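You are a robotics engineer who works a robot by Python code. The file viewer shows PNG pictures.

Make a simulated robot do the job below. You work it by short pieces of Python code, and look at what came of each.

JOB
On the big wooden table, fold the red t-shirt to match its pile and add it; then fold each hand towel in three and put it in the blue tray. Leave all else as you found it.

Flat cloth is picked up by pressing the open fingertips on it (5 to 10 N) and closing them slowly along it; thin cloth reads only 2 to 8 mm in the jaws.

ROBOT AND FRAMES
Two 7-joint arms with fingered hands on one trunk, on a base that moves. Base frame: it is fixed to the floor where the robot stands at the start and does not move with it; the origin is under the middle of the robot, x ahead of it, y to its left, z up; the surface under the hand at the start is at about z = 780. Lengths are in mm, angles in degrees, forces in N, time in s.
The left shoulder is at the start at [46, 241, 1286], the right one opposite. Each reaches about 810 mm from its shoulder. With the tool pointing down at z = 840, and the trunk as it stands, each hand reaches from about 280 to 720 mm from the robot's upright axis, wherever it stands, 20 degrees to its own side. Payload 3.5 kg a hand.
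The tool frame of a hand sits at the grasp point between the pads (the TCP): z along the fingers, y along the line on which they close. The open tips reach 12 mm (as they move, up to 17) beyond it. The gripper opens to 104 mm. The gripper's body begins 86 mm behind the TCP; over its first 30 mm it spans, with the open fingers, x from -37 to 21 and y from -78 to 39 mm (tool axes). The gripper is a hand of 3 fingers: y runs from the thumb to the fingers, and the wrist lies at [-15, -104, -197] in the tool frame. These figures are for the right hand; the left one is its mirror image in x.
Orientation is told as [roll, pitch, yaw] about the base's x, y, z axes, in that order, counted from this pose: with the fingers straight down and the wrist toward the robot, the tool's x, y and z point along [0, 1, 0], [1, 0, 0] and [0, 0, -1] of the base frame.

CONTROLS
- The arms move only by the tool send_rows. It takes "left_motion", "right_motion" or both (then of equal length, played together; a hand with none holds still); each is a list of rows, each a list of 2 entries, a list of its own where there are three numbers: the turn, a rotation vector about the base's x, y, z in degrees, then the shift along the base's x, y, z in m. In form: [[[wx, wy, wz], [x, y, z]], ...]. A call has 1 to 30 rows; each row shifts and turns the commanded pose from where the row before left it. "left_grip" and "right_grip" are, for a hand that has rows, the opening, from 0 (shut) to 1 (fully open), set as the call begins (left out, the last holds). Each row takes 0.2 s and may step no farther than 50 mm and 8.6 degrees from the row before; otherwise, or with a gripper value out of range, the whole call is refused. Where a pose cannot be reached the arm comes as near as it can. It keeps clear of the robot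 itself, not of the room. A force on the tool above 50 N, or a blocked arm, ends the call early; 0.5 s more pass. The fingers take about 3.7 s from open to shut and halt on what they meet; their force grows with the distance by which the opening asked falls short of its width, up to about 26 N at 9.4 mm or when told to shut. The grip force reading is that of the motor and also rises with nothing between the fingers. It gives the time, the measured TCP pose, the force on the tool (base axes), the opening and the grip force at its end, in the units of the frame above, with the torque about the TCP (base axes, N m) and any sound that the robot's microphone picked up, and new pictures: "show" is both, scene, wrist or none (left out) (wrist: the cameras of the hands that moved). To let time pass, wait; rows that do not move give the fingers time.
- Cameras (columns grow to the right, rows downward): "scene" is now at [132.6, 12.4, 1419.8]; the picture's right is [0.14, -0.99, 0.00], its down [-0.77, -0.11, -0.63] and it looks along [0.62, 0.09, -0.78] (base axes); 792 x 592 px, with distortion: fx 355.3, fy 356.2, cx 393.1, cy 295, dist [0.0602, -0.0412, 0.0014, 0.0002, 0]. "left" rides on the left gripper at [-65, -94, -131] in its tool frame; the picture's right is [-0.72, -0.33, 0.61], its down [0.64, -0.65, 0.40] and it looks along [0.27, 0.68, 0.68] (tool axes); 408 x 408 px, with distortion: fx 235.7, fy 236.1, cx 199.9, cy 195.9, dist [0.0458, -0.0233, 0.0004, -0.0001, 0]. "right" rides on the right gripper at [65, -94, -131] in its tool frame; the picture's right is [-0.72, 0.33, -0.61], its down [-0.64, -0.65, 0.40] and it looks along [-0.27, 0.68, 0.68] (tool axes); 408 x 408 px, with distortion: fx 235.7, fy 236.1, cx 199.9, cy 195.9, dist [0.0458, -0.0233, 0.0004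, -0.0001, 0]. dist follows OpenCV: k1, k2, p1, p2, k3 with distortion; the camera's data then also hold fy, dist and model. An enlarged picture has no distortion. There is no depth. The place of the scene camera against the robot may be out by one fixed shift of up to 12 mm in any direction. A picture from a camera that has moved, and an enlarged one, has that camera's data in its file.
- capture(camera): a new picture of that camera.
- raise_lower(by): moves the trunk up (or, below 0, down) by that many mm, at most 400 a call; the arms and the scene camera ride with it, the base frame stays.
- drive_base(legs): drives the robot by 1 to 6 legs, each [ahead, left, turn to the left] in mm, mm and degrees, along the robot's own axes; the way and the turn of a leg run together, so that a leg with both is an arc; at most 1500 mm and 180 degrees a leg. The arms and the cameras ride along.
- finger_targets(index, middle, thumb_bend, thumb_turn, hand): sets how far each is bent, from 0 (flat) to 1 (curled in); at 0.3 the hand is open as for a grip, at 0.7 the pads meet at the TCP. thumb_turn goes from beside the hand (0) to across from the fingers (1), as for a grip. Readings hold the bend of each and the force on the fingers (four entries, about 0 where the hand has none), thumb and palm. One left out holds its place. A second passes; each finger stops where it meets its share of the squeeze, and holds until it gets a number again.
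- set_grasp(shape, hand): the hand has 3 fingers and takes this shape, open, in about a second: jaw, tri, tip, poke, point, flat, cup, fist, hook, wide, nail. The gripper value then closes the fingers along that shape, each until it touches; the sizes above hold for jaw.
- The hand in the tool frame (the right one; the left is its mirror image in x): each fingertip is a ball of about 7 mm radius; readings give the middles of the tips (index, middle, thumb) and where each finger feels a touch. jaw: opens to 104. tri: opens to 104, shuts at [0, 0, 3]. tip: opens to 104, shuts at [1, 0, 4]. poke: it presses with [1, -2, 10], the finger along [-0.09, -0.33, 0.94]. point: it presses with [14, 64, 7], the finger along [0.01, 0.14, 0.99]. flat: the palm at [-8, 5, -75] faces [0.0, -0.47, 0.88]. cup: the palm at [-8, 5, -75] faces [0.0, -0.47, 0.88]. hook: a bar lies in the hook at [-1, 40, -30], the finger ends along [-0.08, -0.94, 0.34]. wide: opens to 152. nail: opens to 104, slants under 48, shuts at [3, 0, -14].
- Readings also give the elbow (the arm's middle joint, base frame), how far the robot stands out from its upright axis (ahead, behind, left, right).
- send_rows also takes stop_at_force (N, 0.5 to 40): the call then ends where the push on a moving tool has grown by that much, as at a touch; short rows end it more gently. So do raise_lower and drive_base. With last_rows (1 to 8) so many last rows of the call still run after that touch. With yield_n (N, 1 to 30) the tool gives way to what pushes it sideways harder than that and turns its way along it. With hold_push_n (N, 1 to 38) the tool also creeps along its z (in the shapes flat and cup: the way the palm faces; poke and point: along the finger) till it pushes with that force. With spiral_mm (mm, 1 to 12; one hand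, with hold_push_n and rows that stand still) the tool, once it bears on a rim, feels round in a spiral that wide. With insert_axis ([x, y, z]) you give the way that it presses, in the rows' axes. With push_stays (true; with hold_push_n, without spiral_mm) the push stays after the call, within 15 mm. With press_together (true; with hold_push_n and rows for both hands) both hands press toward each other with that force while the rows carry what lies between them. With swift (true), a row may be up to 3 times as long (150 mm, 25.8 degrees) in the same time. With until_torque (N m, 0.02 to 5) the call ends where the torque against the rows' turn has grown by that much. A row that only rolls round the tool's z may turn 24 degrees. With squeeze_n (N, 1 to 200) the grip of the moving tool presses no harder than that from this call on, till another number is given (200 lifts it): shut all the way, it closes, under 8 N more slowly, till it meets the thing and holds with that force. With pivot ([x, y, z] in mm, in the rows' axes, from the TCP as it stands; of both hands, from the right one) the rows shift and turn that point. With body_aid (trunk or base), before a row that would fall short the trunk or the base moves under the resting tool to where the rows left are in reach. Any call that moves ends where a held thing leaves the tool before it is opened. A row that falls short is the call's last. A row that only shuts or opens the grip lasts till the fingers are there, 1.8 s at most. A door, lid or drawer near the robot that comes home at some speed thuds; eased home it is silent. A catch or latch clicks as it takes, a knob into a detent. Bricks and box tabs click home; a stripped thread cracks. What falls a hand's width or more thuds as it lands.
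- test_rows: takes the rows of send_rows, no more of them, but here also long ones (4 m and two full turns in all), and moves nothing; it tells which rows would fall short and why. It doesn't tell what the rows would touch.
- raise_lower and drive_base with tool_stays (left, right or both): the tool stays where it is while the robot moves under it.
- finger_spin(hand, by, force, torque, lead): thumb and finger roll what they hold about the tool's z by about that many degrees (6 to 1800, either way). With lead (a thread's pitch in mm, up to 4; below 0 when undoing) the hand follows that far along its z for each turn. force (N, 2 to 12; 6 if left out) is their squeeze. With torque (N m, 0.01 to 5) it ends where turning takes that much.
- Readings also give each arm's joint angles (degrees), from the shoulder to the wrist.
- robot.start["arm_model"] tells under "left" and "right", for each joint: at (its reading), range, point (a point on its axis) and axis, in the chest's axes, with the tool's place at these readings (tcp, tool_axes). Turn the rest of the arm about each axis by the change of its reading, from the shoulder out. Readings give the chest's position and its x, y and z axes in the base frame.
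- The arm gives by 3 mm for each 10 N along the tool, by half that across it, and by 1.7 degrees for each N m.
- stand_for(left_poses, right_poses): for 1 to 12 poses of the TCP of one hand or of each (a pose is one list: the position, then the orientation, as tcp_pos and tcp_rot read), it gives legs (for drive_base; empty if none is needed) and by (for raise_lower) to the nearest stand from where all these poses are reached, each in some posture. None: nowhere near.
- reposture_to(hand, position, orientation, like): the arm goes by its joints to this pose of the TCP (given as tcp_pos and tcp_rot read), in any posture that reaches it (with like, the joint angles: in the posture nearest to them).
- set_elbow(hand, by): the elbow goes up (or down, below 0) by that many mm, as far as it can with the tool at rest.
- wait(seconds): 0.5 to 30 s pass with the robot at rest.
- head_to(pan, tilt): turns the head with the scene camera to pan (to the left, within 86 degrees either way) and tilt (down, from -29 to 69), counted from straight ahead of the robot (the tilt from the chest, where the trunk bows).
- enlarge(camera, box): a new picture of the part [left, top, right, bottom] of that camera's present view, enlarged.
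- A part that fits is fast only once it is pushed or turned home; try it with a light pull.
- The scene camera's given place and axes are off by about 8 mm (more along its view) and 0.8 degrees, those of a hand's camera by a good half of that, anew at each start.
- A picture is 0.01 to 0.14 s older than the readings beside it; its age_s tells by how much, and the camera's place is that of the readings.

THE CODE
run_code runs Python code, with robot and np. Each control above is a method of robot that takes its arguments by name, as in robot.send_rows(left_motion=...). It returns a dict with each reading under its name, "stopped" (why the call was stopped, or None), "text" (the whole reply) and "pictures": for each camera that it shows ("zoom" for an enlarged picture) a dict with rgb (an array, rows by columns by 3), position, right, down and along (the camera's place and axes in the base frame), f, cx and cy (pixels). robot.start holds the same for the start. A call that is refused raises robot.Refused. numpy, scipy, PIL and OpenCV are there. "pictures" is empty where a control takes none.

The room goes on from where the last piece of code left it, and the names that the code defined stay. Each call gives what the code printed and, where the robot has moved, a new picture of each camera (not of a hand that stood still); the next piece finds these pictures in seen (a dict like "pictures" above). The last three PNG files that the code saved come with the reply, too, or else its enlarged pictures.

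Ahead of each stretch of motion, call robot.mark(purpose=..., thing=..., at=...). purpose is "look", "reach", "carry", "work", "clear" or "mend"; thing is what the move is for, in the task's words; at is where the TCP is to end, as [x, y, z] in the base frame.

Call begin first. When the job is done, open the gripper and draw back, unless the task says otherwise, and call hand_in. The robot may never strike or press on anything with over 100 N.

Request:
begin()

```text
The code runs in /workdir/runs/start0.
t: 0.0
left_tcp_pos: [467.0, 321.1, 951.8]
left_tcp_rot: [0.1, 0.4, 0.1]
left_contact_force: [0.0, 0.0, 0.0]
left_torque: [0.0, 0.0, 0.0]
left_gripper_width: 103.5
left_grip_force: 0.2
left_shape: jaw
left_bend: [0.3, 0.3, 0.3, 0.97]
left_finger forces: [0.0, 0.1, 0.0, 0.1, 0.1, 0.1]
left_fingertips: [[-6.1, 58.4, 3.4], [10.6, 59.1, 3.9], [0.2, -58.7, 2.3]]
left_joint angles: [17.3, 48.2, -17.8, 115.4, 33.3, -74.5, 31.6]
left_elbow: [120.0, 459.0, 1090.0]
right_tcp_pos: [556.4, -84.7, 928.2]
right_tcp_rot: [0.0, 0.0, -0.1]
right_contact_force: [0.0, 0.0, 0.0]
right_torque: [0.0, 0.0, 0.0]
right_gripper_width: 103.5
right_grip_force: 0.0
right_shape: jaw
right_bend: [0.3, 0.3, 0.3, 0.97]
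right_finger forces: [0.0, 0.1, 0.1, 0.0, 0.0, 0.0]
right_fingertips: [[5.3, 57.7, 3.4], [-10.9, 59.1, 3.9], [0.1, -59.2, 1.8]]
right_joint angles: [83.2, 22.5, -105.4, 87.5, -139.3, 61.3, -95.1]
right_elbow: [328.0, -331.0, 1224.0]
trunk travel left (down, up): [-382.0, 373.0]
robot x, y, heading: [2.4, 1.3, 0.1]
stands out: [630.0, 240.0, 540.0, 400.0]
chest position: [25.8, -0.0, 1287.4]
chest axes: [[0.9974, 0.0, -0.0716], [0.0, 1.0, 0.0], [0.0716, 0.0, 0.9974]]
head pan, tilt: [7.9, 50.9]
at 0 s; pictures: scene, right, left
```

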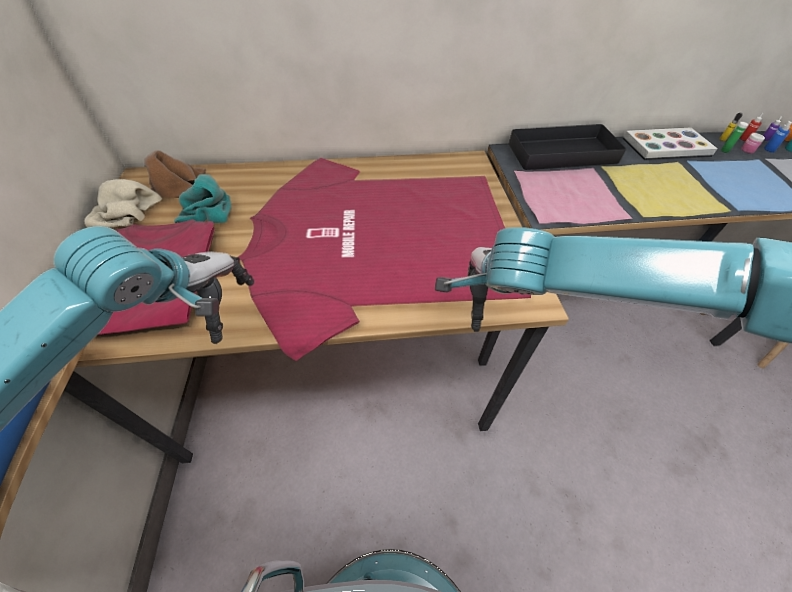

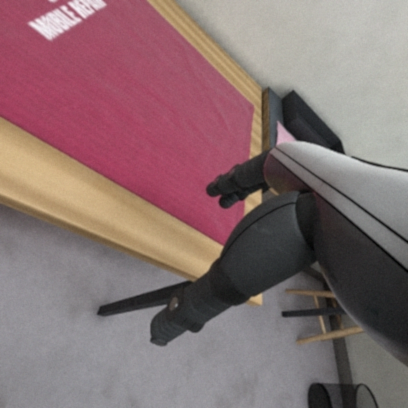

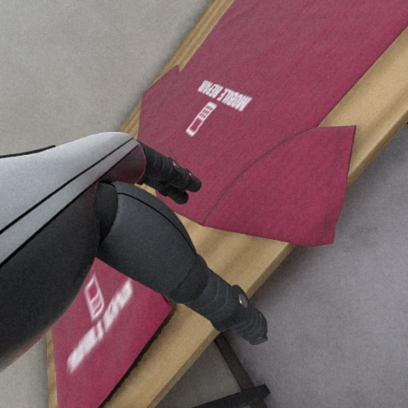

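```python
import json
print({k:(v if k not in ('pictures','text') else None) for k,v in robot.start.items()})
for k,p in robot.start['pictures'].items():
    print(k,{a:(b if a!='rgb' else b.shape) for a,b in p.items()})
from PIL import Image
r=robot.enlarge(camera='scene',box=[60,130,280,350])
Image.fromarray(r['pictures']['zoom']['rgb']).save('z1.png')
r=robot.enlarge(camera='scene',box=[220,130,580,380])
Image.fromarray(r['pictures']['zoom']['rgb']).save('z2.png')
r=robot.enlarge(camera='left',box=[0,200,208,408])
Image.fromarray(r['pictures']['zoom']['rgb']).save('z3.png')
print({a:(b if a!='rgb' else b.shape) for a,b in r['pictures']['zoom'].items()})
```

```text
{'stopped': None, 'text': None, 't': 0.0, 'left_tcp_pos': [467.0, 321.1, 951.8], 'left_tcp_rot': [0.1, 0.4, 0.1], 'left_contact_force': [0.0, 0.0, 0.0], 'left_torque': [0.0, 0.0, 0.0], 'left_gripper_width': 103.5, 'left_grip_force': 0.2, 'left_shape': 'jaw', 'left_bend': [0.3, 0.3, 0.3, 0.97], 'left_finger forces': [0.0, 0.1, 0.0, 0.1, 0.1, 0.1], 'left_fingertips': [[-6.1, 58.4, 3.4], [10.6, 59.1, 3.9], [0.2, -58.7, 2.3]], 'left_joint angles': [17.3, 48.2, -17.8, 115.4, 33.3, -74.5, 31.6], 'left_elbow': [120.0, 459.0, 1090.0], 'right_tcp_pos': [556.4, -84.7, 928.2], 'right_tcp_rot': [0.0, 0.0, -0.1], 'right_contact_force': [0.0, 0.0, 0.0], 'right_torque': [0.0, 0.0, 0.0], 'right_gripper_width': 103.5, 'right_grip_force': 0.0, 'right_shape': 'jaw', 'right_bend': [0.3, 0.3, 0.3, 0.97], 'right_finger forces': [0.0, 0.1, 0.1, 0.0, 0.0, 0.0], 'right_fingertips': [[5.3, 57.7, 3.4], [-10.9, 59.1, 3.9], [0.1, -59.2, 1.8]], 'right_joint angles': [83.2, 22.5, -105.4, 87.5, -139.3, 61.3, -95.1], 'right_elbow': [328.0, -331.0, 1224.0], 'trunk travel left (down, up)': [-382.0, 373.0], 'robot x, y, heading': [2.4, 1.3,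 0.1], 'stands out': [630.0, 240.0, 540.0, 400.0], 'chest position': [25.8, -0.0, 1287.4], 'chest axes': [[0.9974, 0.0, -0.0716], [0.0, 1.0, 0.0], [0.0716, 0.0, 0.9974]], 'head pan, tilt': [7.9, 50.9], 'pictures': None, 'arm_model': {'left': {'at': [17.35, 48.18, -17.83, 115.43, 33.26, -74.54, 31.62], 'range': [[-66.0, 170.0], [-23.0, 147.0], [-147.0, 147.0], [2.0, 144.0], [-164.0, 164.0], [-115.0, 115.0], [-172.0, 172.0]], 'point': [[20.0, 173.5, 0.0], [20.0, 240.5, 0.0], [38.0, 308.0, -57.6], [108.0, 459.4, -190.0], [196.2, 431.3, -176.1], [347.0, 335.8, -113.1], [382.9, 335.9, -154.7]], 'axis': [[0.0, -1.0, 0.0], [0.9545, 0.0, 0.2982], [-0.1988, -0.7453, 0.6364], [-0.0807, -0.6347, -0.7685], [-0.7967, 0.5044, -0.3329], [-0.396, -0.8518, -0.343], [-0.6524, -0.0018, 0.7579]], 'slides': [False, False, False, False, False, False, False], 'tcp': [464.1, 321.1, -303.1], 'tool_axes': [[-0.0015, 1.0, 0.0011], [0.9979, 0.0015, 0.0649], [0.0649, 0.0012, -0.9979]]}, 'right': {'at': [83.23, 22.54, -105.36, 87.49, -139.26, 61.26, -95.13], 'range': [[-66.0, 170.0], [-23.0, 147.0], [-147.0, 147.0], [2.0, 144.0], [-164.0, 164.0], [-115.0, 115.0], [-172.0, 172.0]], 'point': [[20.0, -173.5, 0.0], [20.0, -240.5, 0.0], [103.0, -275.2, -9.8], [306.3, -330.6, -41.6], [365.6, -264.9, -72.1], [436.8, -99.7, -131.0], [472.9, -99.7, -172.5]], 'axis': [[0.0, -1.0, 0.0], [-0.1178, 0.0, -0.993], [0.9171, -0.3834, -0.1088], [0.2145, 0.2447, 0.9456], [0.3757, 0.8729, -0.3111], [-0.7509, 0.09, -0.6543], [0.6569, -0.0007, -0.754]], 'slides': [False, False, False, False, False, False, False], 'tcp': [554.9, -84.7, -320.3], 'tool_axes': [[0.0009, 1.0, -0.0001], [0.9975, -0.0009, 0.0709], [0.0709, -0.0002, -0.9975]]}}}
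scene {'position': array([ 132.6,   12.4, 1419.8]), 'right': array([ 0.1382, -0.9904,  0.    ]), 'down': array([-0.7689, -0.1073, -0.6303]), 'along': array([ 0.6243,  0.0871, -0.7763]), 'f': 355.3, 'cx': 393.1, 'cy': 295.0, 'fy': 356.2, 'dist': array([ 0.0602, -0.0412,  0.0014,  0.0002,  0.    ]), 'model': 'radial', 'age_s': 0.032, 'rgb': (592, 792, 3)}
right {'position': array([ 462.8,  -19.8, 1058.9]), 'right': array([ 0.3261, -0.7194,  0.6132]), 'down': array([-0.6529, -0.6405, -0.4041]), 'along': array([ 0.6836, -0.2686, -0.6786]), 'f': 235.7, 'cx': 199.9, 'cy': 195.9, 'fy': 236.1, 'dist': array([ 0.0458, -0.0233,  0.0004, -0.0001,  0.    ]), 'model': 'radial', 'age_s': 0.025, 'rgb': (408, 408, 3)}
left {'position': array([ 373.5,  256.1, 1084. ]), 'right': array([-0.3285, -0.7189, -0.6126]), 'down': array([-0.6563,  0.6402, -0.3992]), 'along': array([ 0.6792,  0.2709, -0.6822]), 'f': 235.7, 'cx': 199.9, 'cy': 195.9, 'fy': 236.1, 'dist': array([ 0.0458, -0.0233,  0.0004, -0.0001,  0.    ]), 'model': 'radial', 'age_s': 0.046, 'rgb': (408, 408, 3)}
{'position': array([ 373.5,  256.1, 1084. ]), 'right': array([-0.3285, -0.7189, -0.6126]), 'down': array([-0.6563,  0.6402, -0.3992]), 'along': array([ 0.6792,  0.2709, -0.6822]), 'f': 470.1, 'cx': 391.6, 'cy': -7.4, 'age_s': 0.046, 'rgb': (408, 408, 3)}
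at 0 s; pictures: z1.png, z2.png, z3.png
```

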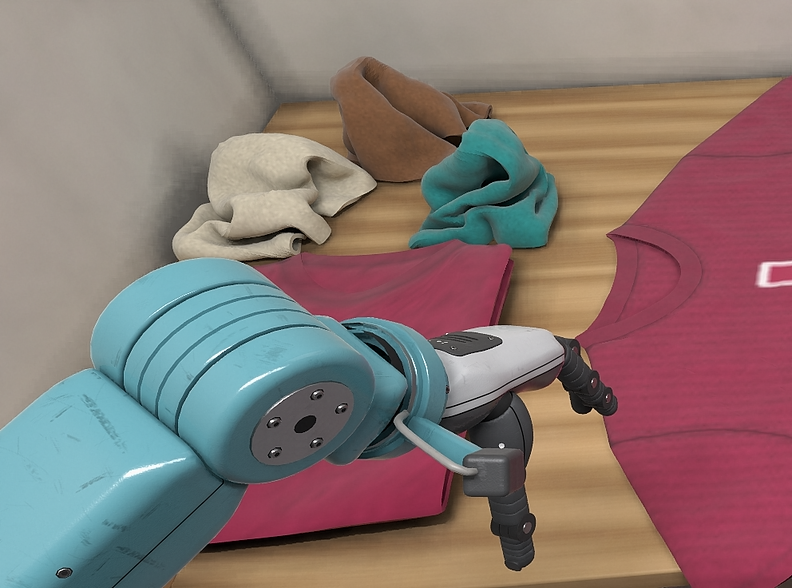

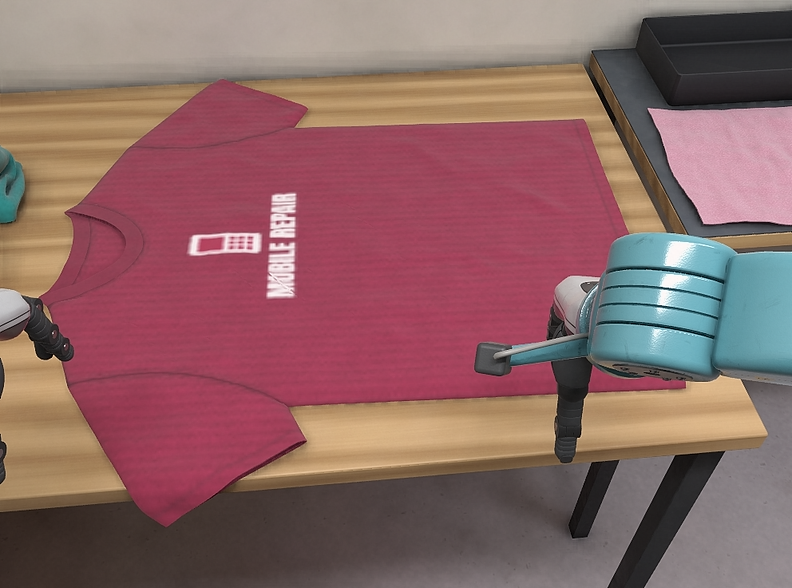

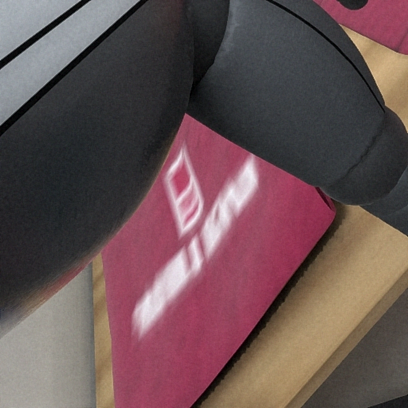

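```python
robot.mark(purpose='look',thing='pile and blue tray',at=[467,321,952])
r=robot.head_to(pan=55,tilt=45)
P_left=r['pictures']['scene']
Image.fromarray(P_left['rgb']).save('a.png')
print({a:(b if a!='rgb' else b.shape) for a,b in P_left.items()})
```

```text
{'position': array([  99. ,   79.4, 1429.4]), 'right': array([ 0.8183, -0.5748,  0.    ]), 'down': array([-0.407 , -0.5794, -0.7062]), 'along': array([ 0.4059,  0.5778, -0.7081]), 'f': 355.3, 'cx': 393.1, 'cy': 295.0, 'fy': 356.2, 'dist': array([ 0.0602, -0.0412,  0.0014,  0.0002,  0.    ]), 'model': 'radial', 'age_s': 0.022, 'rgb': (592, 792, 3)}
at 2 s; pictures: scene, a.png
```

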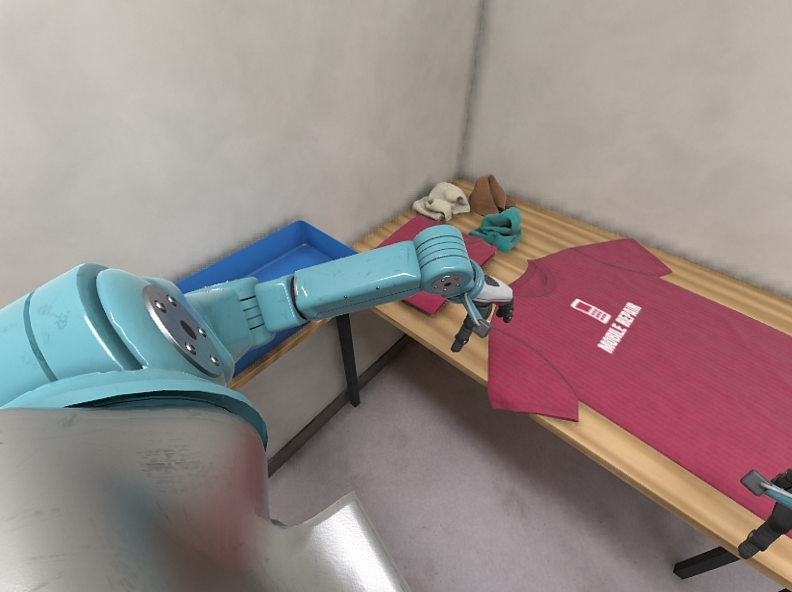

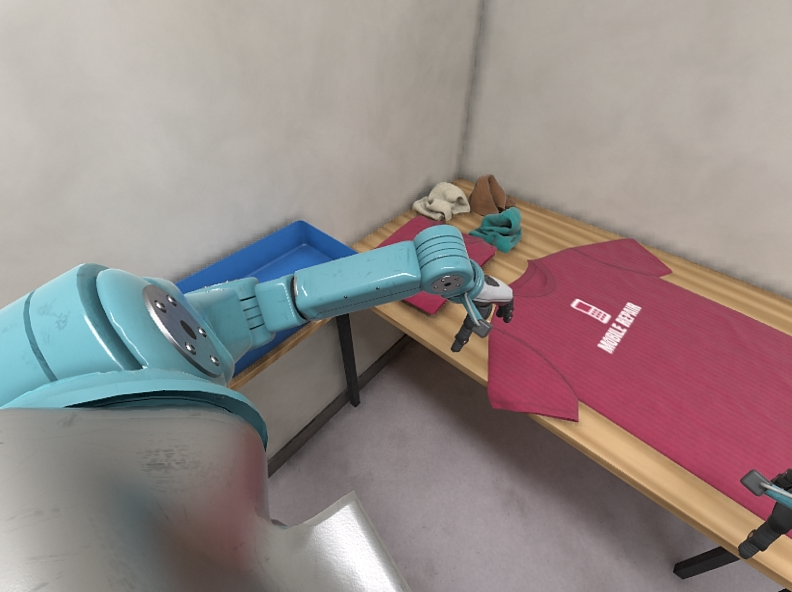

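```python
import cv2
from scipy.spatial.transform import Rotation as Rot
def KD(p):
    K=np.array([[p['f'],0,p['cx']],[0,p.get('fy',p['f']),p['cy']],[0,0,1.]])
    D=np.array(p.get('dist',np.zeros(5)),float)
    return K,D
def Rm(p): return np.array([p['right'],p['down'],p['along']],float)
def proj(p,X):
    X=np.atleast_2d(np.array(X,float)); K,D=KD(p)
    c=(X-np.array(p['position']))@Rm(p).T
    x=c[:,0]/c[:,2]; y=c[:,1]/c[:,2]; r2=x*x+y*y
    k1,k2,p1,p2,k3=D
    rad=1+k1*r2+k2*r2**2+k3*r2**3
    xd=x*rad+2*p1*x*y+p2*(r2+2*x*x); yd=y*rad+p1*(r2+2*y*y)+2*p2*x*y
    uv=np.stack([K[0,0]*xd+K[0,2],K[1,1]*yd+K[1,2]],1)
    uv[(c[:,2]<=1)|(r2>2.4)]=-1000
    return uv
def ray(p,uv):
    K,D=KD(p); uv=np.atleast_2d(np.array(uv,float))
    n=cv2.undistortPointsIter(uv.reshape(-1,1,2),K,D,None,None,(3,50,1e-8)).reshape(-1,2)
    d=np.c_[n,np.ones(len(n))]@Rm(p)
    return d/np.linalg.norm(d,axis=1,keepdims=True)
def unp(p,uv,z=780):
    d=ray(p,uv); o=np.array(p['position'],float)
    t=(z-o[2])/d[:,2]
    return np.round(o+d*t[:,None],1)
def tri(obs):
    A=np.zeros((3,3));b=np.zeros(3)
    for p,uv in obs:
        d=ray(p,uv)[0];M=np.eye(3)-np.outer(d,d);A+=M;b+=M@np.array(p['position'])
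    X=np.linalg.solve(A,b)
    return np.round(X,1),[np.round(proj(p,X)[0]-uv,1) for p,uv in obs]
def ortho(p,xr,yr,z=780,s=1.0,grid=100,name=None,pts=None):
    # picture: up = +x, left = +y
    xs=np.arange(xr[1],xr[0],-1/s); ys=np.arange(yr[1],yr[0],-1/s)
    X,Y=np.meshgrid(xs,ys,indexing='ij')
    uv=proj(p,np.stack([X.ravel(),Y.ravel(),np.full(X.size,z)],1)).reshape(X.shape+(2,)).astype(np.float32)
    im=cv2.remap(np.ascontiguousarray(p['rgb']),uv[...,0],uv[...,1],cv2.INTER_CUBIC)
    if grid:
        ov=im.copy()
        for x in range(int(np.ceil(xr[0]/grid))*grid,int(xr[1])+1,grid):
            v=int(round((xr[1]-x)*s)); cv2.line(ov,(0,v),(im.shape[1],v),(255,255,255),1)
        for y in range(int(np.ceil(yr[0]/grid))*grid,int(yr[1])+1,grid):
            u=int(round((yr[1]-y)*s)); cv2.line(ov,(u,0),(u,im.shape[0]),(255,255,255),1)
        im=cv2.addWeighted(ov,0.3,im,0.7,0)
        for x in range(int(np.ceil(xr[0]/grid))*grid,int(xr[1])+1,grid):
            v=int(round((xr[1]-x)*s)); cv2.putText(im,str(x),(2,v-2),0,0.4,(255,255,0),1)
        for y in range(int(np.ceil(yr[0]/grid))*grid,int(yr[1])+1,grid):
            u=int(round((yr[1]-y)*s)); cv2.putText(im,str(y),(u+2,12),0,0.4,(255,255,0),1)
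    if pts is not None:
        for q in pts: cv2.circle(im,(int(round((yr[1]-q[1])*s)),int(round((xr[1]-q[0])*s))),3,(0,255,0),-1)
    if name: Image.fromarray(im).save(name)
    return im
P0=robot.start['pictures']['scene']
ortho(P0,(300,1350),(-500,1100),s=0.8,name='o1.png')
ortho(P_left,(-100,1350),(-100,1200),s=0.8,name='o2.png')
r=robot.enlarge(camera='scene',box=[390,160,540,272])
Z_tow=r['pictures']['zoom']
Image.fromarray(Z_tow['rgb']).save('z1.png')
```

```text
at 2 s; pictures: o1.png, o2.png, z1.png
```

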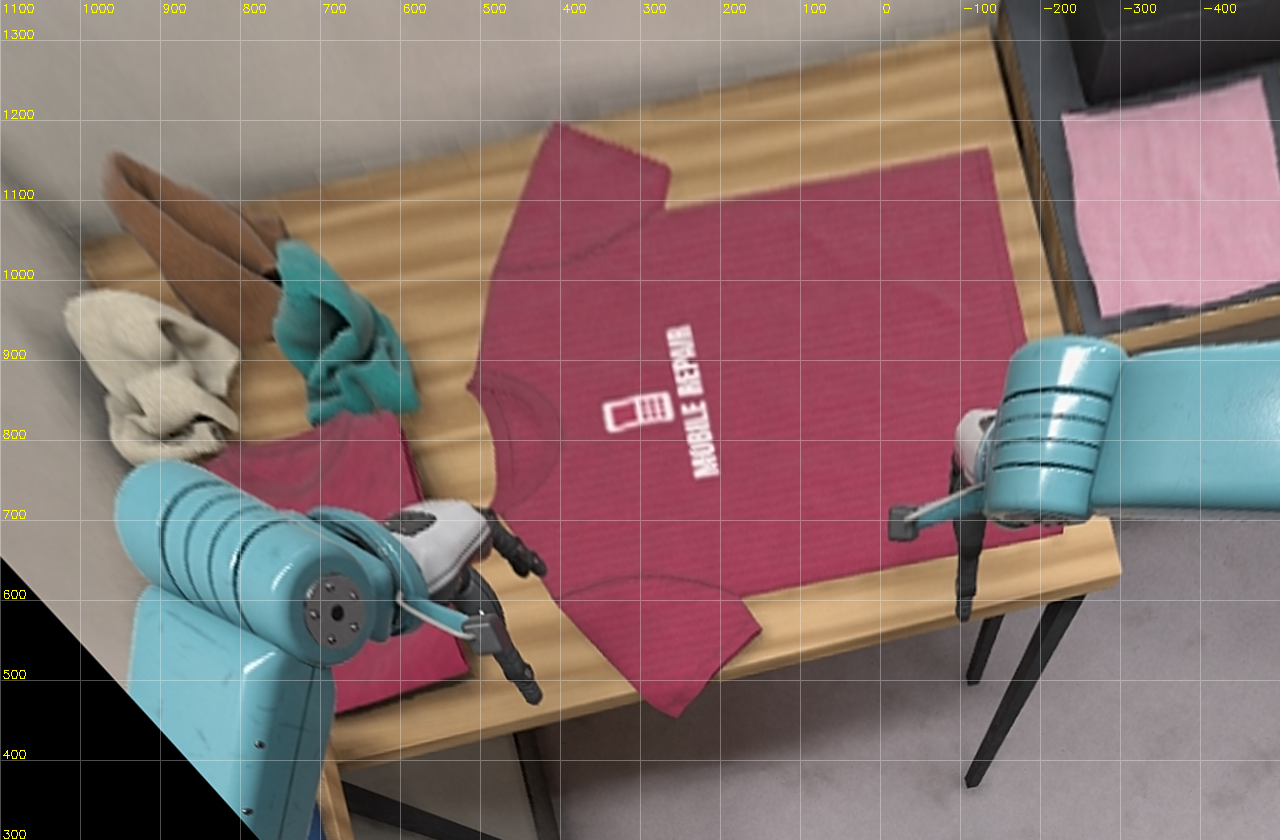

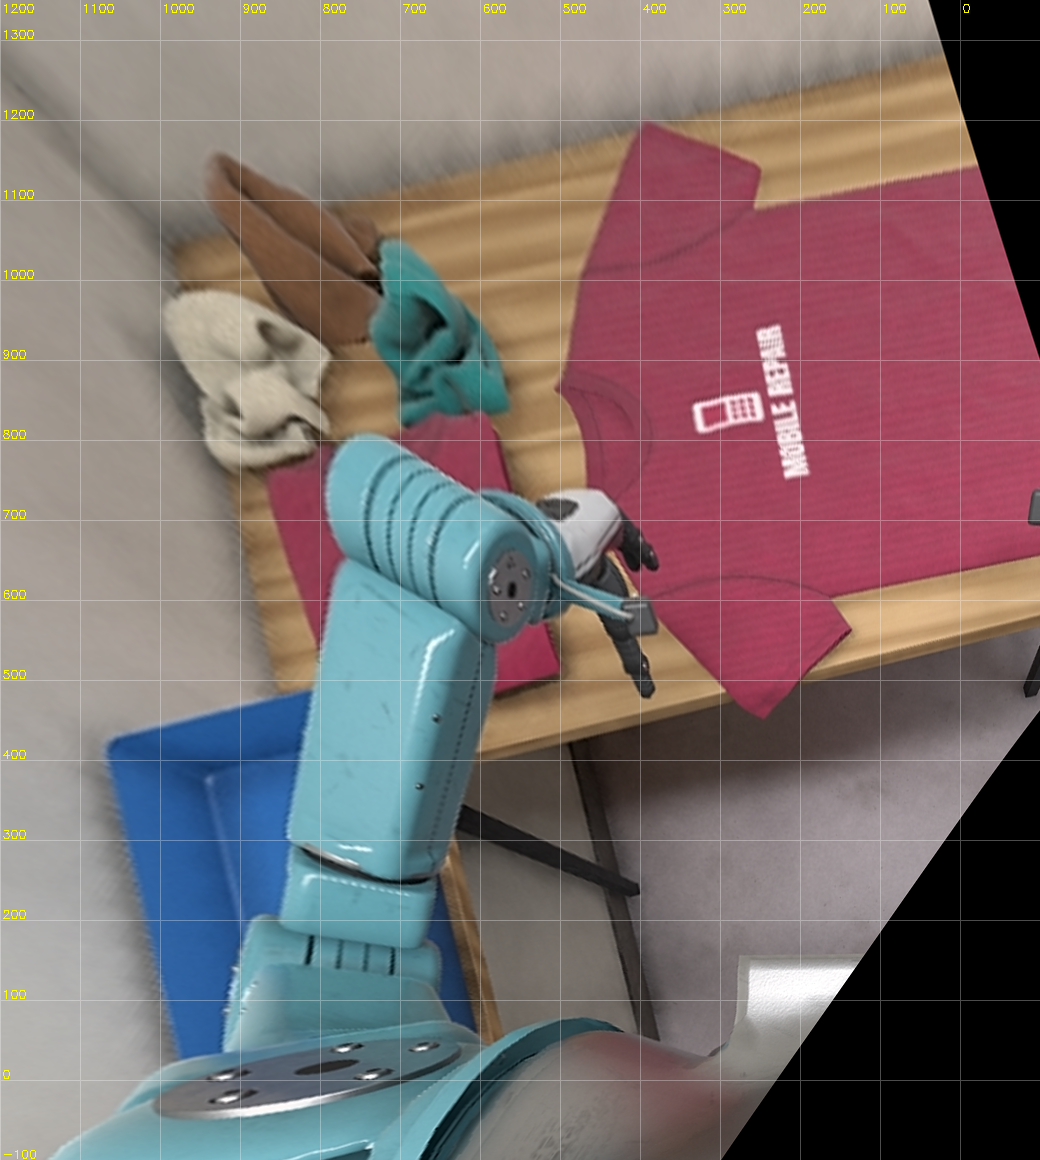

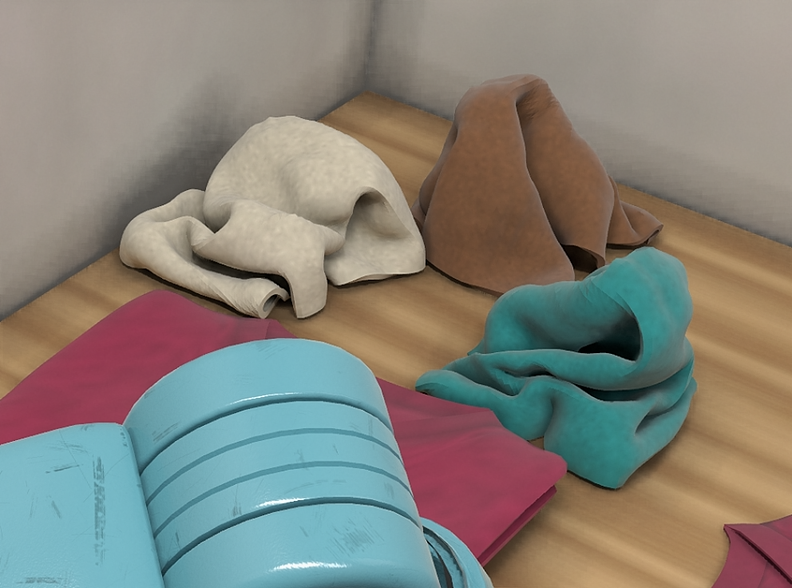

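```python
PL0=robot.start['pictures']['left']; PR0=robot.start['pictures']['right']
# table edges from the first picture
e=unp(P0,[[82,362],[300,343],[567,320],[488,151],[123,166]])
print(e)
d=e[2]-e[0]; print('front edge angle',np.degrees(np.arctan2(d[0],-d[1])))
d=e[3]-e[4]; print('back edge angle',np.degrees(np.arctan2(d[0],-d[1])))
# triangulate some features
print(tri([(P0,(296,360)),(PL0,(333,243))]))
print(tri([(P0,(359,321)),(PL0,(355,126))]))
print(tri([(P0,(567,320)),(PR0,(262,296))]))
print(tri([(P0,(485,176)),(PR0,(252,106))]))
ortho(PL0,(300,1000),(100,1000),z=800,s=1.0,name='o1.png')
r=robot.enlarge(camera='left',box=[30,230,200,408])
Image.fromarray(r['pictures']['zoom']['rgb']).resize((816,816)).save('z1.png')
r=robot.enlarge(camera='scene',box=[340,200,520,335])
Image.fromarray(r['pictures']['zoom']['rgb']).save('z2.png')
```

```text
[[ 394.7  669.7  780. ]
 [ 493.3  258.4  780. ]
 [ 630.6 -299.1  780. ]
 [1315.3 -148.3  780. ]
 [1053.9 1012.7  780. ]]
front edge angle 13.685039274291448
back edge angle 12.688603395121543
(array([471.9, 258.4, 762.5]), [array([ 2.5, -3.8]), array([2.7, 7.4])])
(array([559.8, 144.8, 799.2]), [array([ 0.4, -3.3]), array([4.3, 4. ])])
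(array([ 647.7, -304.5,  779.3]), [array([ 1.2, -5.9]), array([-5.3,  6. ])])
(array([1127.4, -136.2,  800.9]), [array([1.8, 0.7]), array([-1. , -1.9])])
at 2 s; pictures: o1.png, z1.png, z2.png
```

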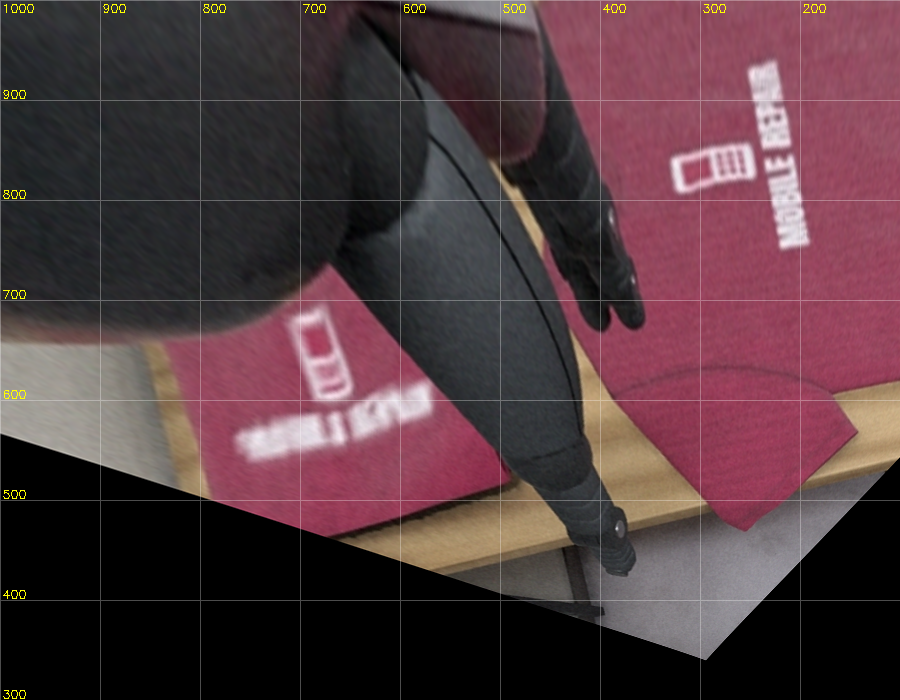

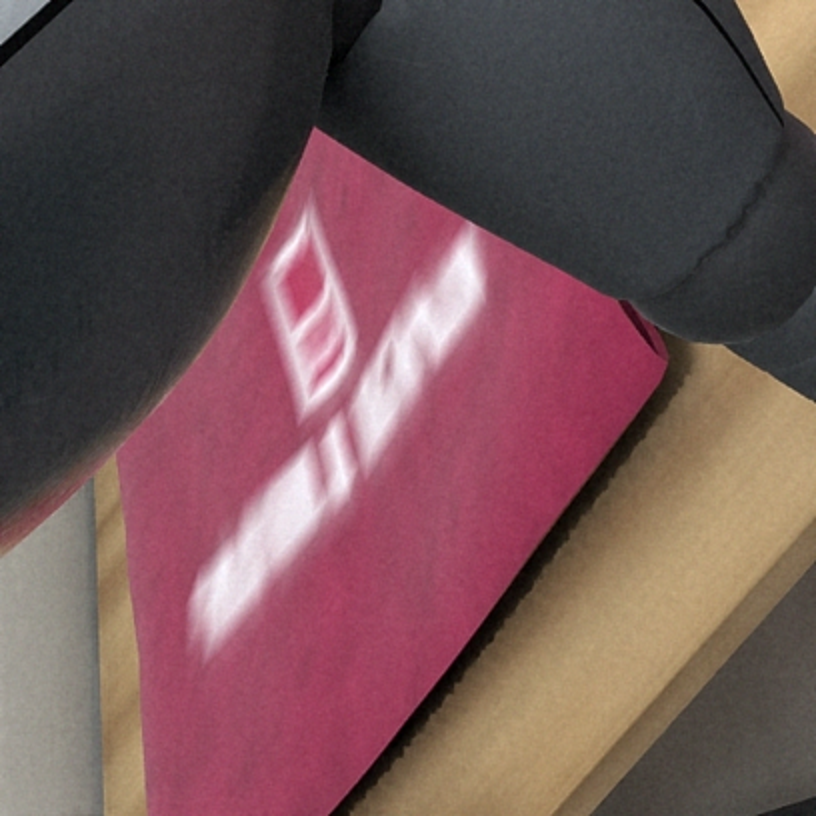

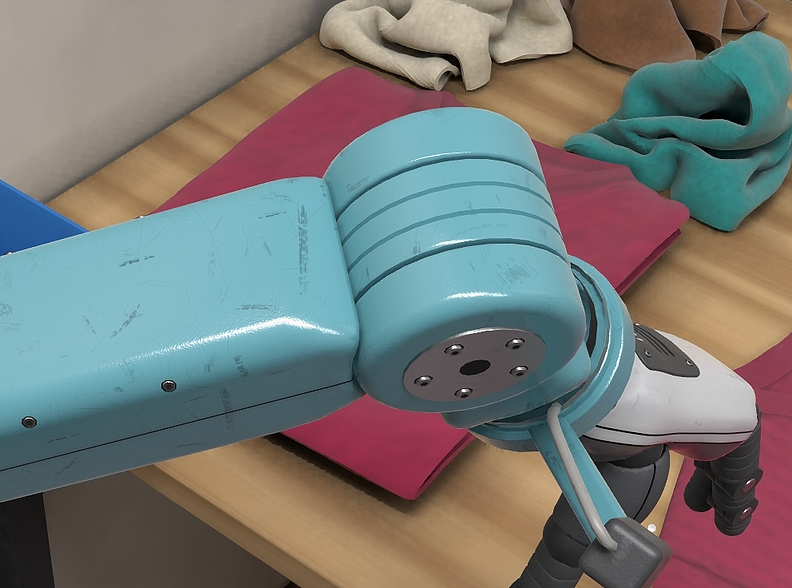

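```python
TH=np.radians(13.3)
RT=Rot.from_euler('z',TH).as_matrix()      # table axes -> base
def B(q): return RT@np.array(q,float)
def T(q): return (np.array(q,float)@RT)
R0=np.array([[0,1,0],[1,0,0],[0,0,-1.]]).T
def R_of(rpy): return Rot.from_euler('xyz',rpy,degrees=True).as_matrix()@R0
def rpy_of(R): return Rot.from_matrix(R@R0.T).as_euler('xyz',degrees=True)
def Rt(yaw=0,pitch=0,roll=0):
    # tool orientation in table axes; pitch<0: fingers point ahead
    return RT@R_of([roll,pitch,yaw])
def pose6(q,R): return [float(a) for a in list(B(q))+list(rpy_of(R))]
def orthoT(p,ur,vr,z=780,s=1.0,grid=100,name=None,pts=None,lines=None):
    us=ur[1]-np.arange(int((ur[1]-ur[0])*s))/s; vs=vr[1]-np.arange(int((vr[1]-vr[0])*s))/s
    U,V=np.meshgrid(us,vs,indexing='ij')
    W=np.stack([U.ravel(),V.ravel(),np.full(U.size,z)],1)@RT.T
    uv=proj(p,W).reshape(U.shape+(2,)).astype(np.float32)
    im=cv2.remap(np.ascontiguousarray(p['rgb']),uv[...,0],uv[...,1],cv2.INTER_CUBIC)
    px=lambda q:(int(round((vr[1]-q[1])*s)),int(round((ur[1]-q[0])*s)))
    if grid:
        ov=im.copy()
        gu=range(int(np.ceil(ur[0]/grid))*grid,int(ur[1])+1,grid); gv=range(int(np.ceil(vr[0]/grid))*grid,int(vr[1])+1,grid)
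        for x in gu: cv2.line(ov,px((x,vr[1])),px((x,vr[0])),(255,255,255),1)
        for y in gv: cv2.line(ov,px((ur[1],y)),px((ur[0],y)),(255,255,255),1)
        im=cv2.addWeighted(ov,0.3,im,0.7,0)
        for x in gu: cv2.putText(im,str(x),(2,px((x,0))[1]-2),0,0.4,(255,255,0),1)
        for y in gv: cv2.putText(im,str(y),(px((0,y))[0]+2,12),0,0.4,(255,255,0),1)
    if pts is not None:
        for q in pts: cv2.circle(im,px(q),3,(0,255,0),-1)
    if lines is not None:
        for a,b in lines: cv2.line(im,px(a),px(b),(0,255,255),1)
    if name: Image.fromarray(im).save(name)
    return im
def unpT(p,uv,z=780): return np.round(T(unp(p,uv,z)),1)
orthoT(P0,(450,1300),(-500,800),s=1,name='o1.png')
for pitch in (0,-20):
    L=[pose6((1015,265,790),Rt(0,pitch)),pose6((745,265,790),Rt(0,0)),pose6((790,265,1050),Rt(0,0))]
    Rr=[pose6((995,-370,790),Rt(0,pitch)),pose6((722,-365,790),Rt(0,0)),pose6((770,-365,1050),Rt(0,0))]
    r=robot.stand_for(left_poses=L,right_poses=Rr)
    print(pitch,{k:v for k,v in r.items() if k!='pictures'})
r=robot.stand_for(left_poses=[pose6((1130,540,850),Rt(0,-30))])
print(r['text'])
```

```text
0 {'stopped': None, 'text': 'legs: [[375.0, -75.0, 0.0]]\nby: -200.0', 'legs': [[375.0, -75.0, 0.0]], 'by': -200.0}
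-20 {'stopped': None, 'text': 'legs: [[300.0, -75.0, 0.0]]\nby: -300.0', 'legs': [[300.0, -75.0, 0.0]], 'by': -300.0}
legs: [[300.0, 300.0, 0.0]]
by: -200.0
at 2 s; pictures: scene, o1.png
```

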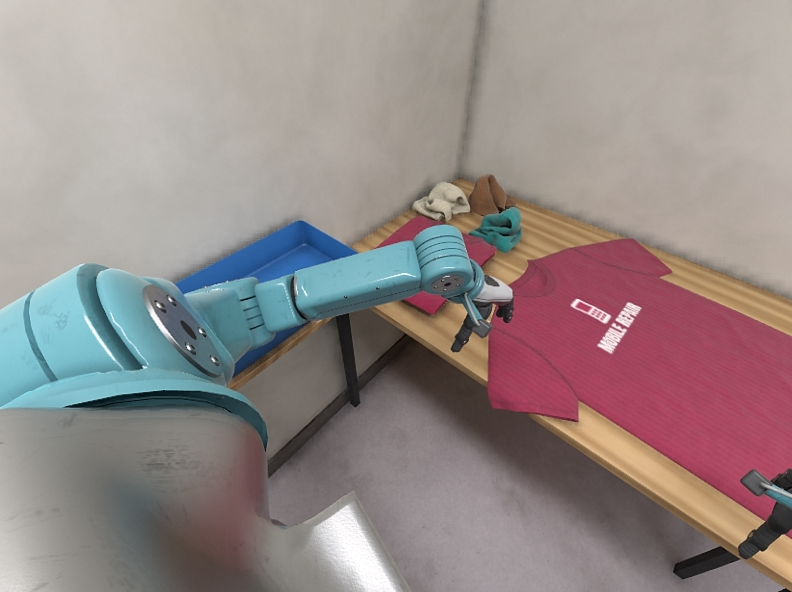

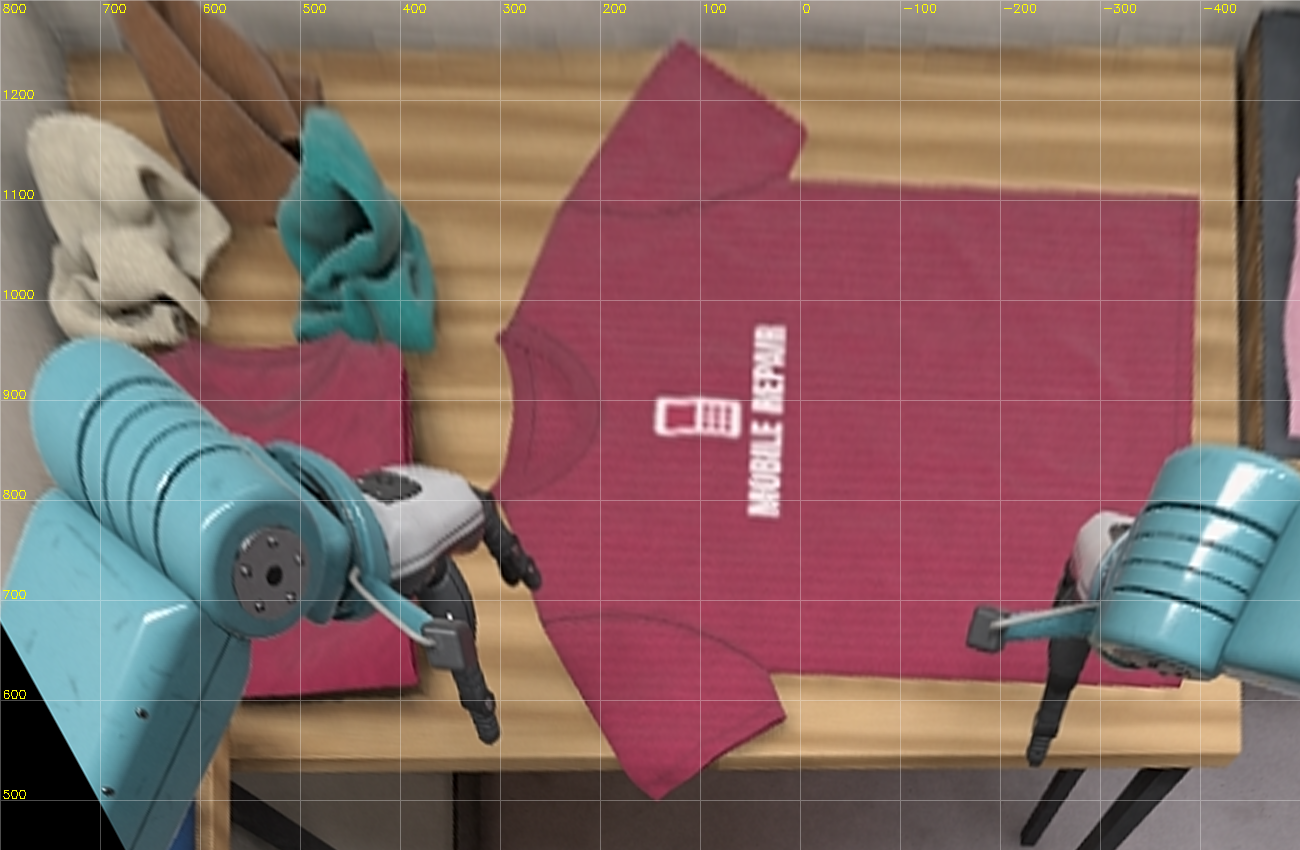

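```python
LAST=robot.start
def st(r,h=('left','right')):
    global LAST
    LAST=r
    print('t',r['t'],'stopped',r['stopped'],'base',r.get('robot x, y, heading'),'T',np.round(T(list(r['robot x, y, heading'][:2])+[0])[:2]),'chest',r['chest position'])
    for a in h:
        R=RT.T@R_of(r[a+'_tcp_rot'])
        print(' ',a,'T',np.round(T(r[a+'_tcp_pos']),1),'rpyT',np.round(rpy_of(R),1),'F',np.round(T(r[a+'_contact_force']),1),'w',r[a+'_gripper_width'],'gf',r[a+'_grip_force'],'ff',r[a+'_finger forces'],'\n     q',r[a+'_joint angles'],'elb',np.round(T(r[a+'_elbow'])))
    return r
def leg_to(u,v,hd,r=None):
    r=r or LAST
    x,y,h=r['robot x, y, heading']; tgt=B([u,v,0]); dh=hd+np.degrees(TH)-h
    d=Rot.from_euler('z',-(h+dh/2),degrees=True).apply([tgt[0]-x,tgt[1]-y,0])
    a=np.radians(dh)/2; k=1 if abs(a)<1e-4 else a/np.sin(a)
    return [float(d[0]*k),float(d[1]*k),float(dh)]
robot.mark(purpose='reach',thing='red t-shirt',at=[float(a) for a in B([747,271,952])])
r=robot.head_to(pan=8,tilt=56)
r=st(robot.drive_base(legs=[leg_to(275,-50,0)]))
P1=r['pictures']['scene']
orthoT(P1,(450,1300),(-500,800),s=1,name='o1.png')
print(r['text'])
```

```text
t 5.4 stopped None base [279.4, 6.6, 13.0] T [273. -58.] chest [306.4, 19.1, 1287.3]
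  left T [744.5 268.  951.5] rpyT [ 0.1  0.4 -0.1] F [-0.   0.3  0.3] w 103.5 gf 0.0 ff [0.0, 0.1, 0.0, 0.0, 0.0, 0.0] 
     q [17.3, 48.2, -17.8, 115.4, 33.3, -74.5, 31.6] elb [ 397.  408. 1090.]
  right T [ 832.7 -138.   927.7] rpyT [ 0.   0.1 -0.2] F [-1.   0.7 -0.1] w 103.8 gf 0.0 ff [0.0, 0.0, 0.1, 0.1, 0.0, 0.0] 
     q [83.2, 22.5, -105.4, 87.5, -139.3, 61.3, -95.1] elb [ 604. -383. 1224.]
t: 5.4
left_tcp_pos: [662.9, 432.1, 951.5]
left_tcp_rot: [0.1, 0.4, 13.2]
left_contact_force: [-0.1, 0.3, 0.3]
left_torque: [-0.02, 0.03, -0.02]
left_gripper_width: 103.5
left_grip_force: 0.0
left_shape: jaw
left_bend: [0.3, 0.3, 0.3, 0.97]
left_finger forces: [0.0, 0.1, 0.0, 0.0, 0.0, 0.0]
left_fingertips: [[-6.1, 58.4, 3.4], [10.6, 59.1, 3.9], [0.2, -58.7, 2.3]]
left_joint angles: [17.3, 48.2, -17.8, 115.4, 33.3, -74.5, 31.6]
left_elbow: [293.0, 488.0, 1090.0]
right_tcp_pos: [842.1, 57.3, 927.7]
right_tcp_rot: [0.0, 0.1, 13.1]
right_contact_force: [-1.1, 0.5, -0.1]
right_torque: [-0.07, -0.16, -0.06]
right_gripper_width: 103.8
right_grip_force: 0.0
right_shape: jaw
right_bend: [0.3, 0.3, 0.3, 0.97]
right_finger forces: [0.0, 0.0, 0.1, 0.1, 0.0, 0.0]
right_fingertips: [[5.3, 57.7, 3.4], [-10.9, 59.1, 3.9], [0.1, -59.2, 1.8]]
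right_joint angles: [83.2, 22.5, -105.4, 87.5, -139.3, 61.3, -95.1]
right_elbow: [676.0, -234.0, 1224.0]
trunk travel left (down, up): [-381.0, 373.0]
robot x, y, heading: [279.4, 6.6, 13.0]
stands out: [630.0, 240.0, 540.0, 400.0]
chest position: [306.4, 19.1, 1287.3]
chest axes: [[0.9713, 0.2268, -0.0721], [-0.2274, 0.9738, 0.0], [0.0703, 0.0164, 0.9974]]
head pan, tilt: [8.1, 56.0]
at 5 s; pictures: scene, right, left, o1.png
```

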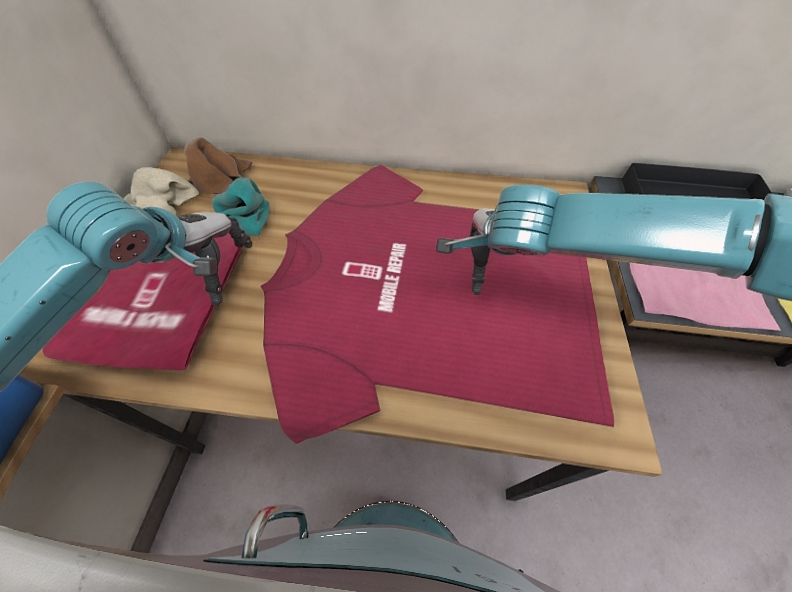

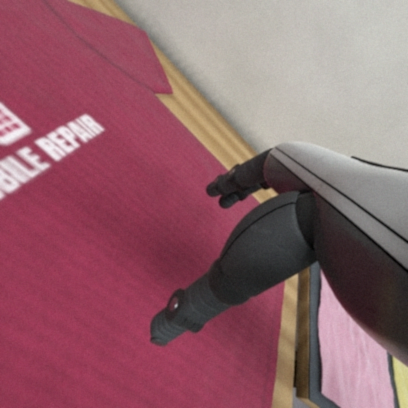

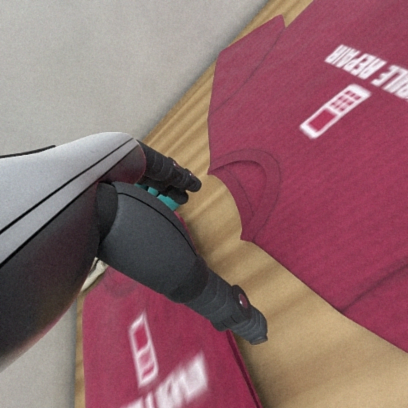

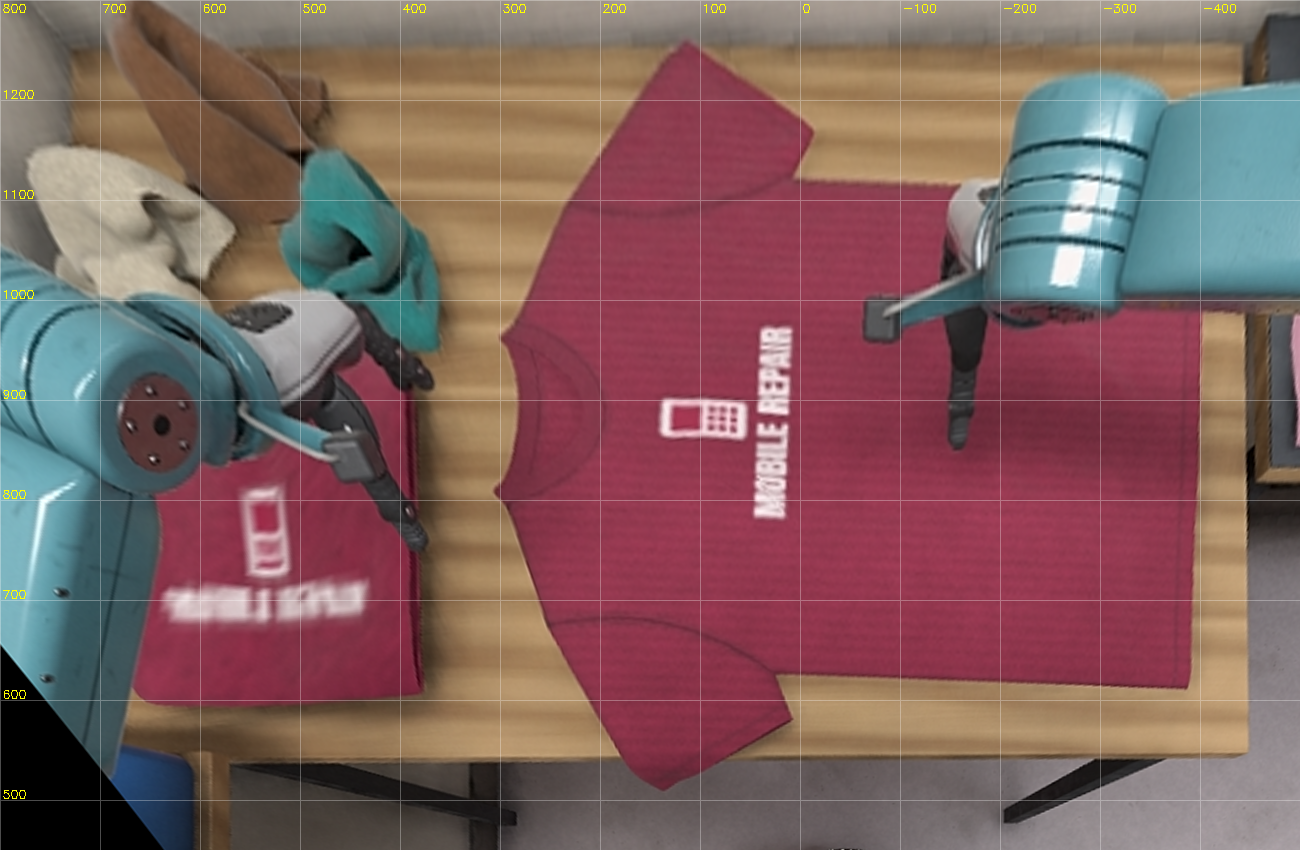

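```python
def zoom(cam,box,name=None,size=None):
    z=robot.enlarge(camera=cam,box=[int(b) for b in box])['pictures']['zoom']
    if name:
        im=Image.fromarray(z['rgb'])
        if size: im=im.resize((int(im.width*size),int(im.height*size)),Image.BICUBIC)
        im.save(name)
    return z
Z1=zoom('scene',[25,215,265,395],'z1.png')
Z2=zoom('scene',[150,310,230,380],'z2.png')
PL1=seen['left']
orthoT(PL1,(550,1050),(150,750),z=800,s=1.5,grid=50,name='o1.png')
```

```text
at 5 s; pictures: z1.png, z2.png, o1.png
```

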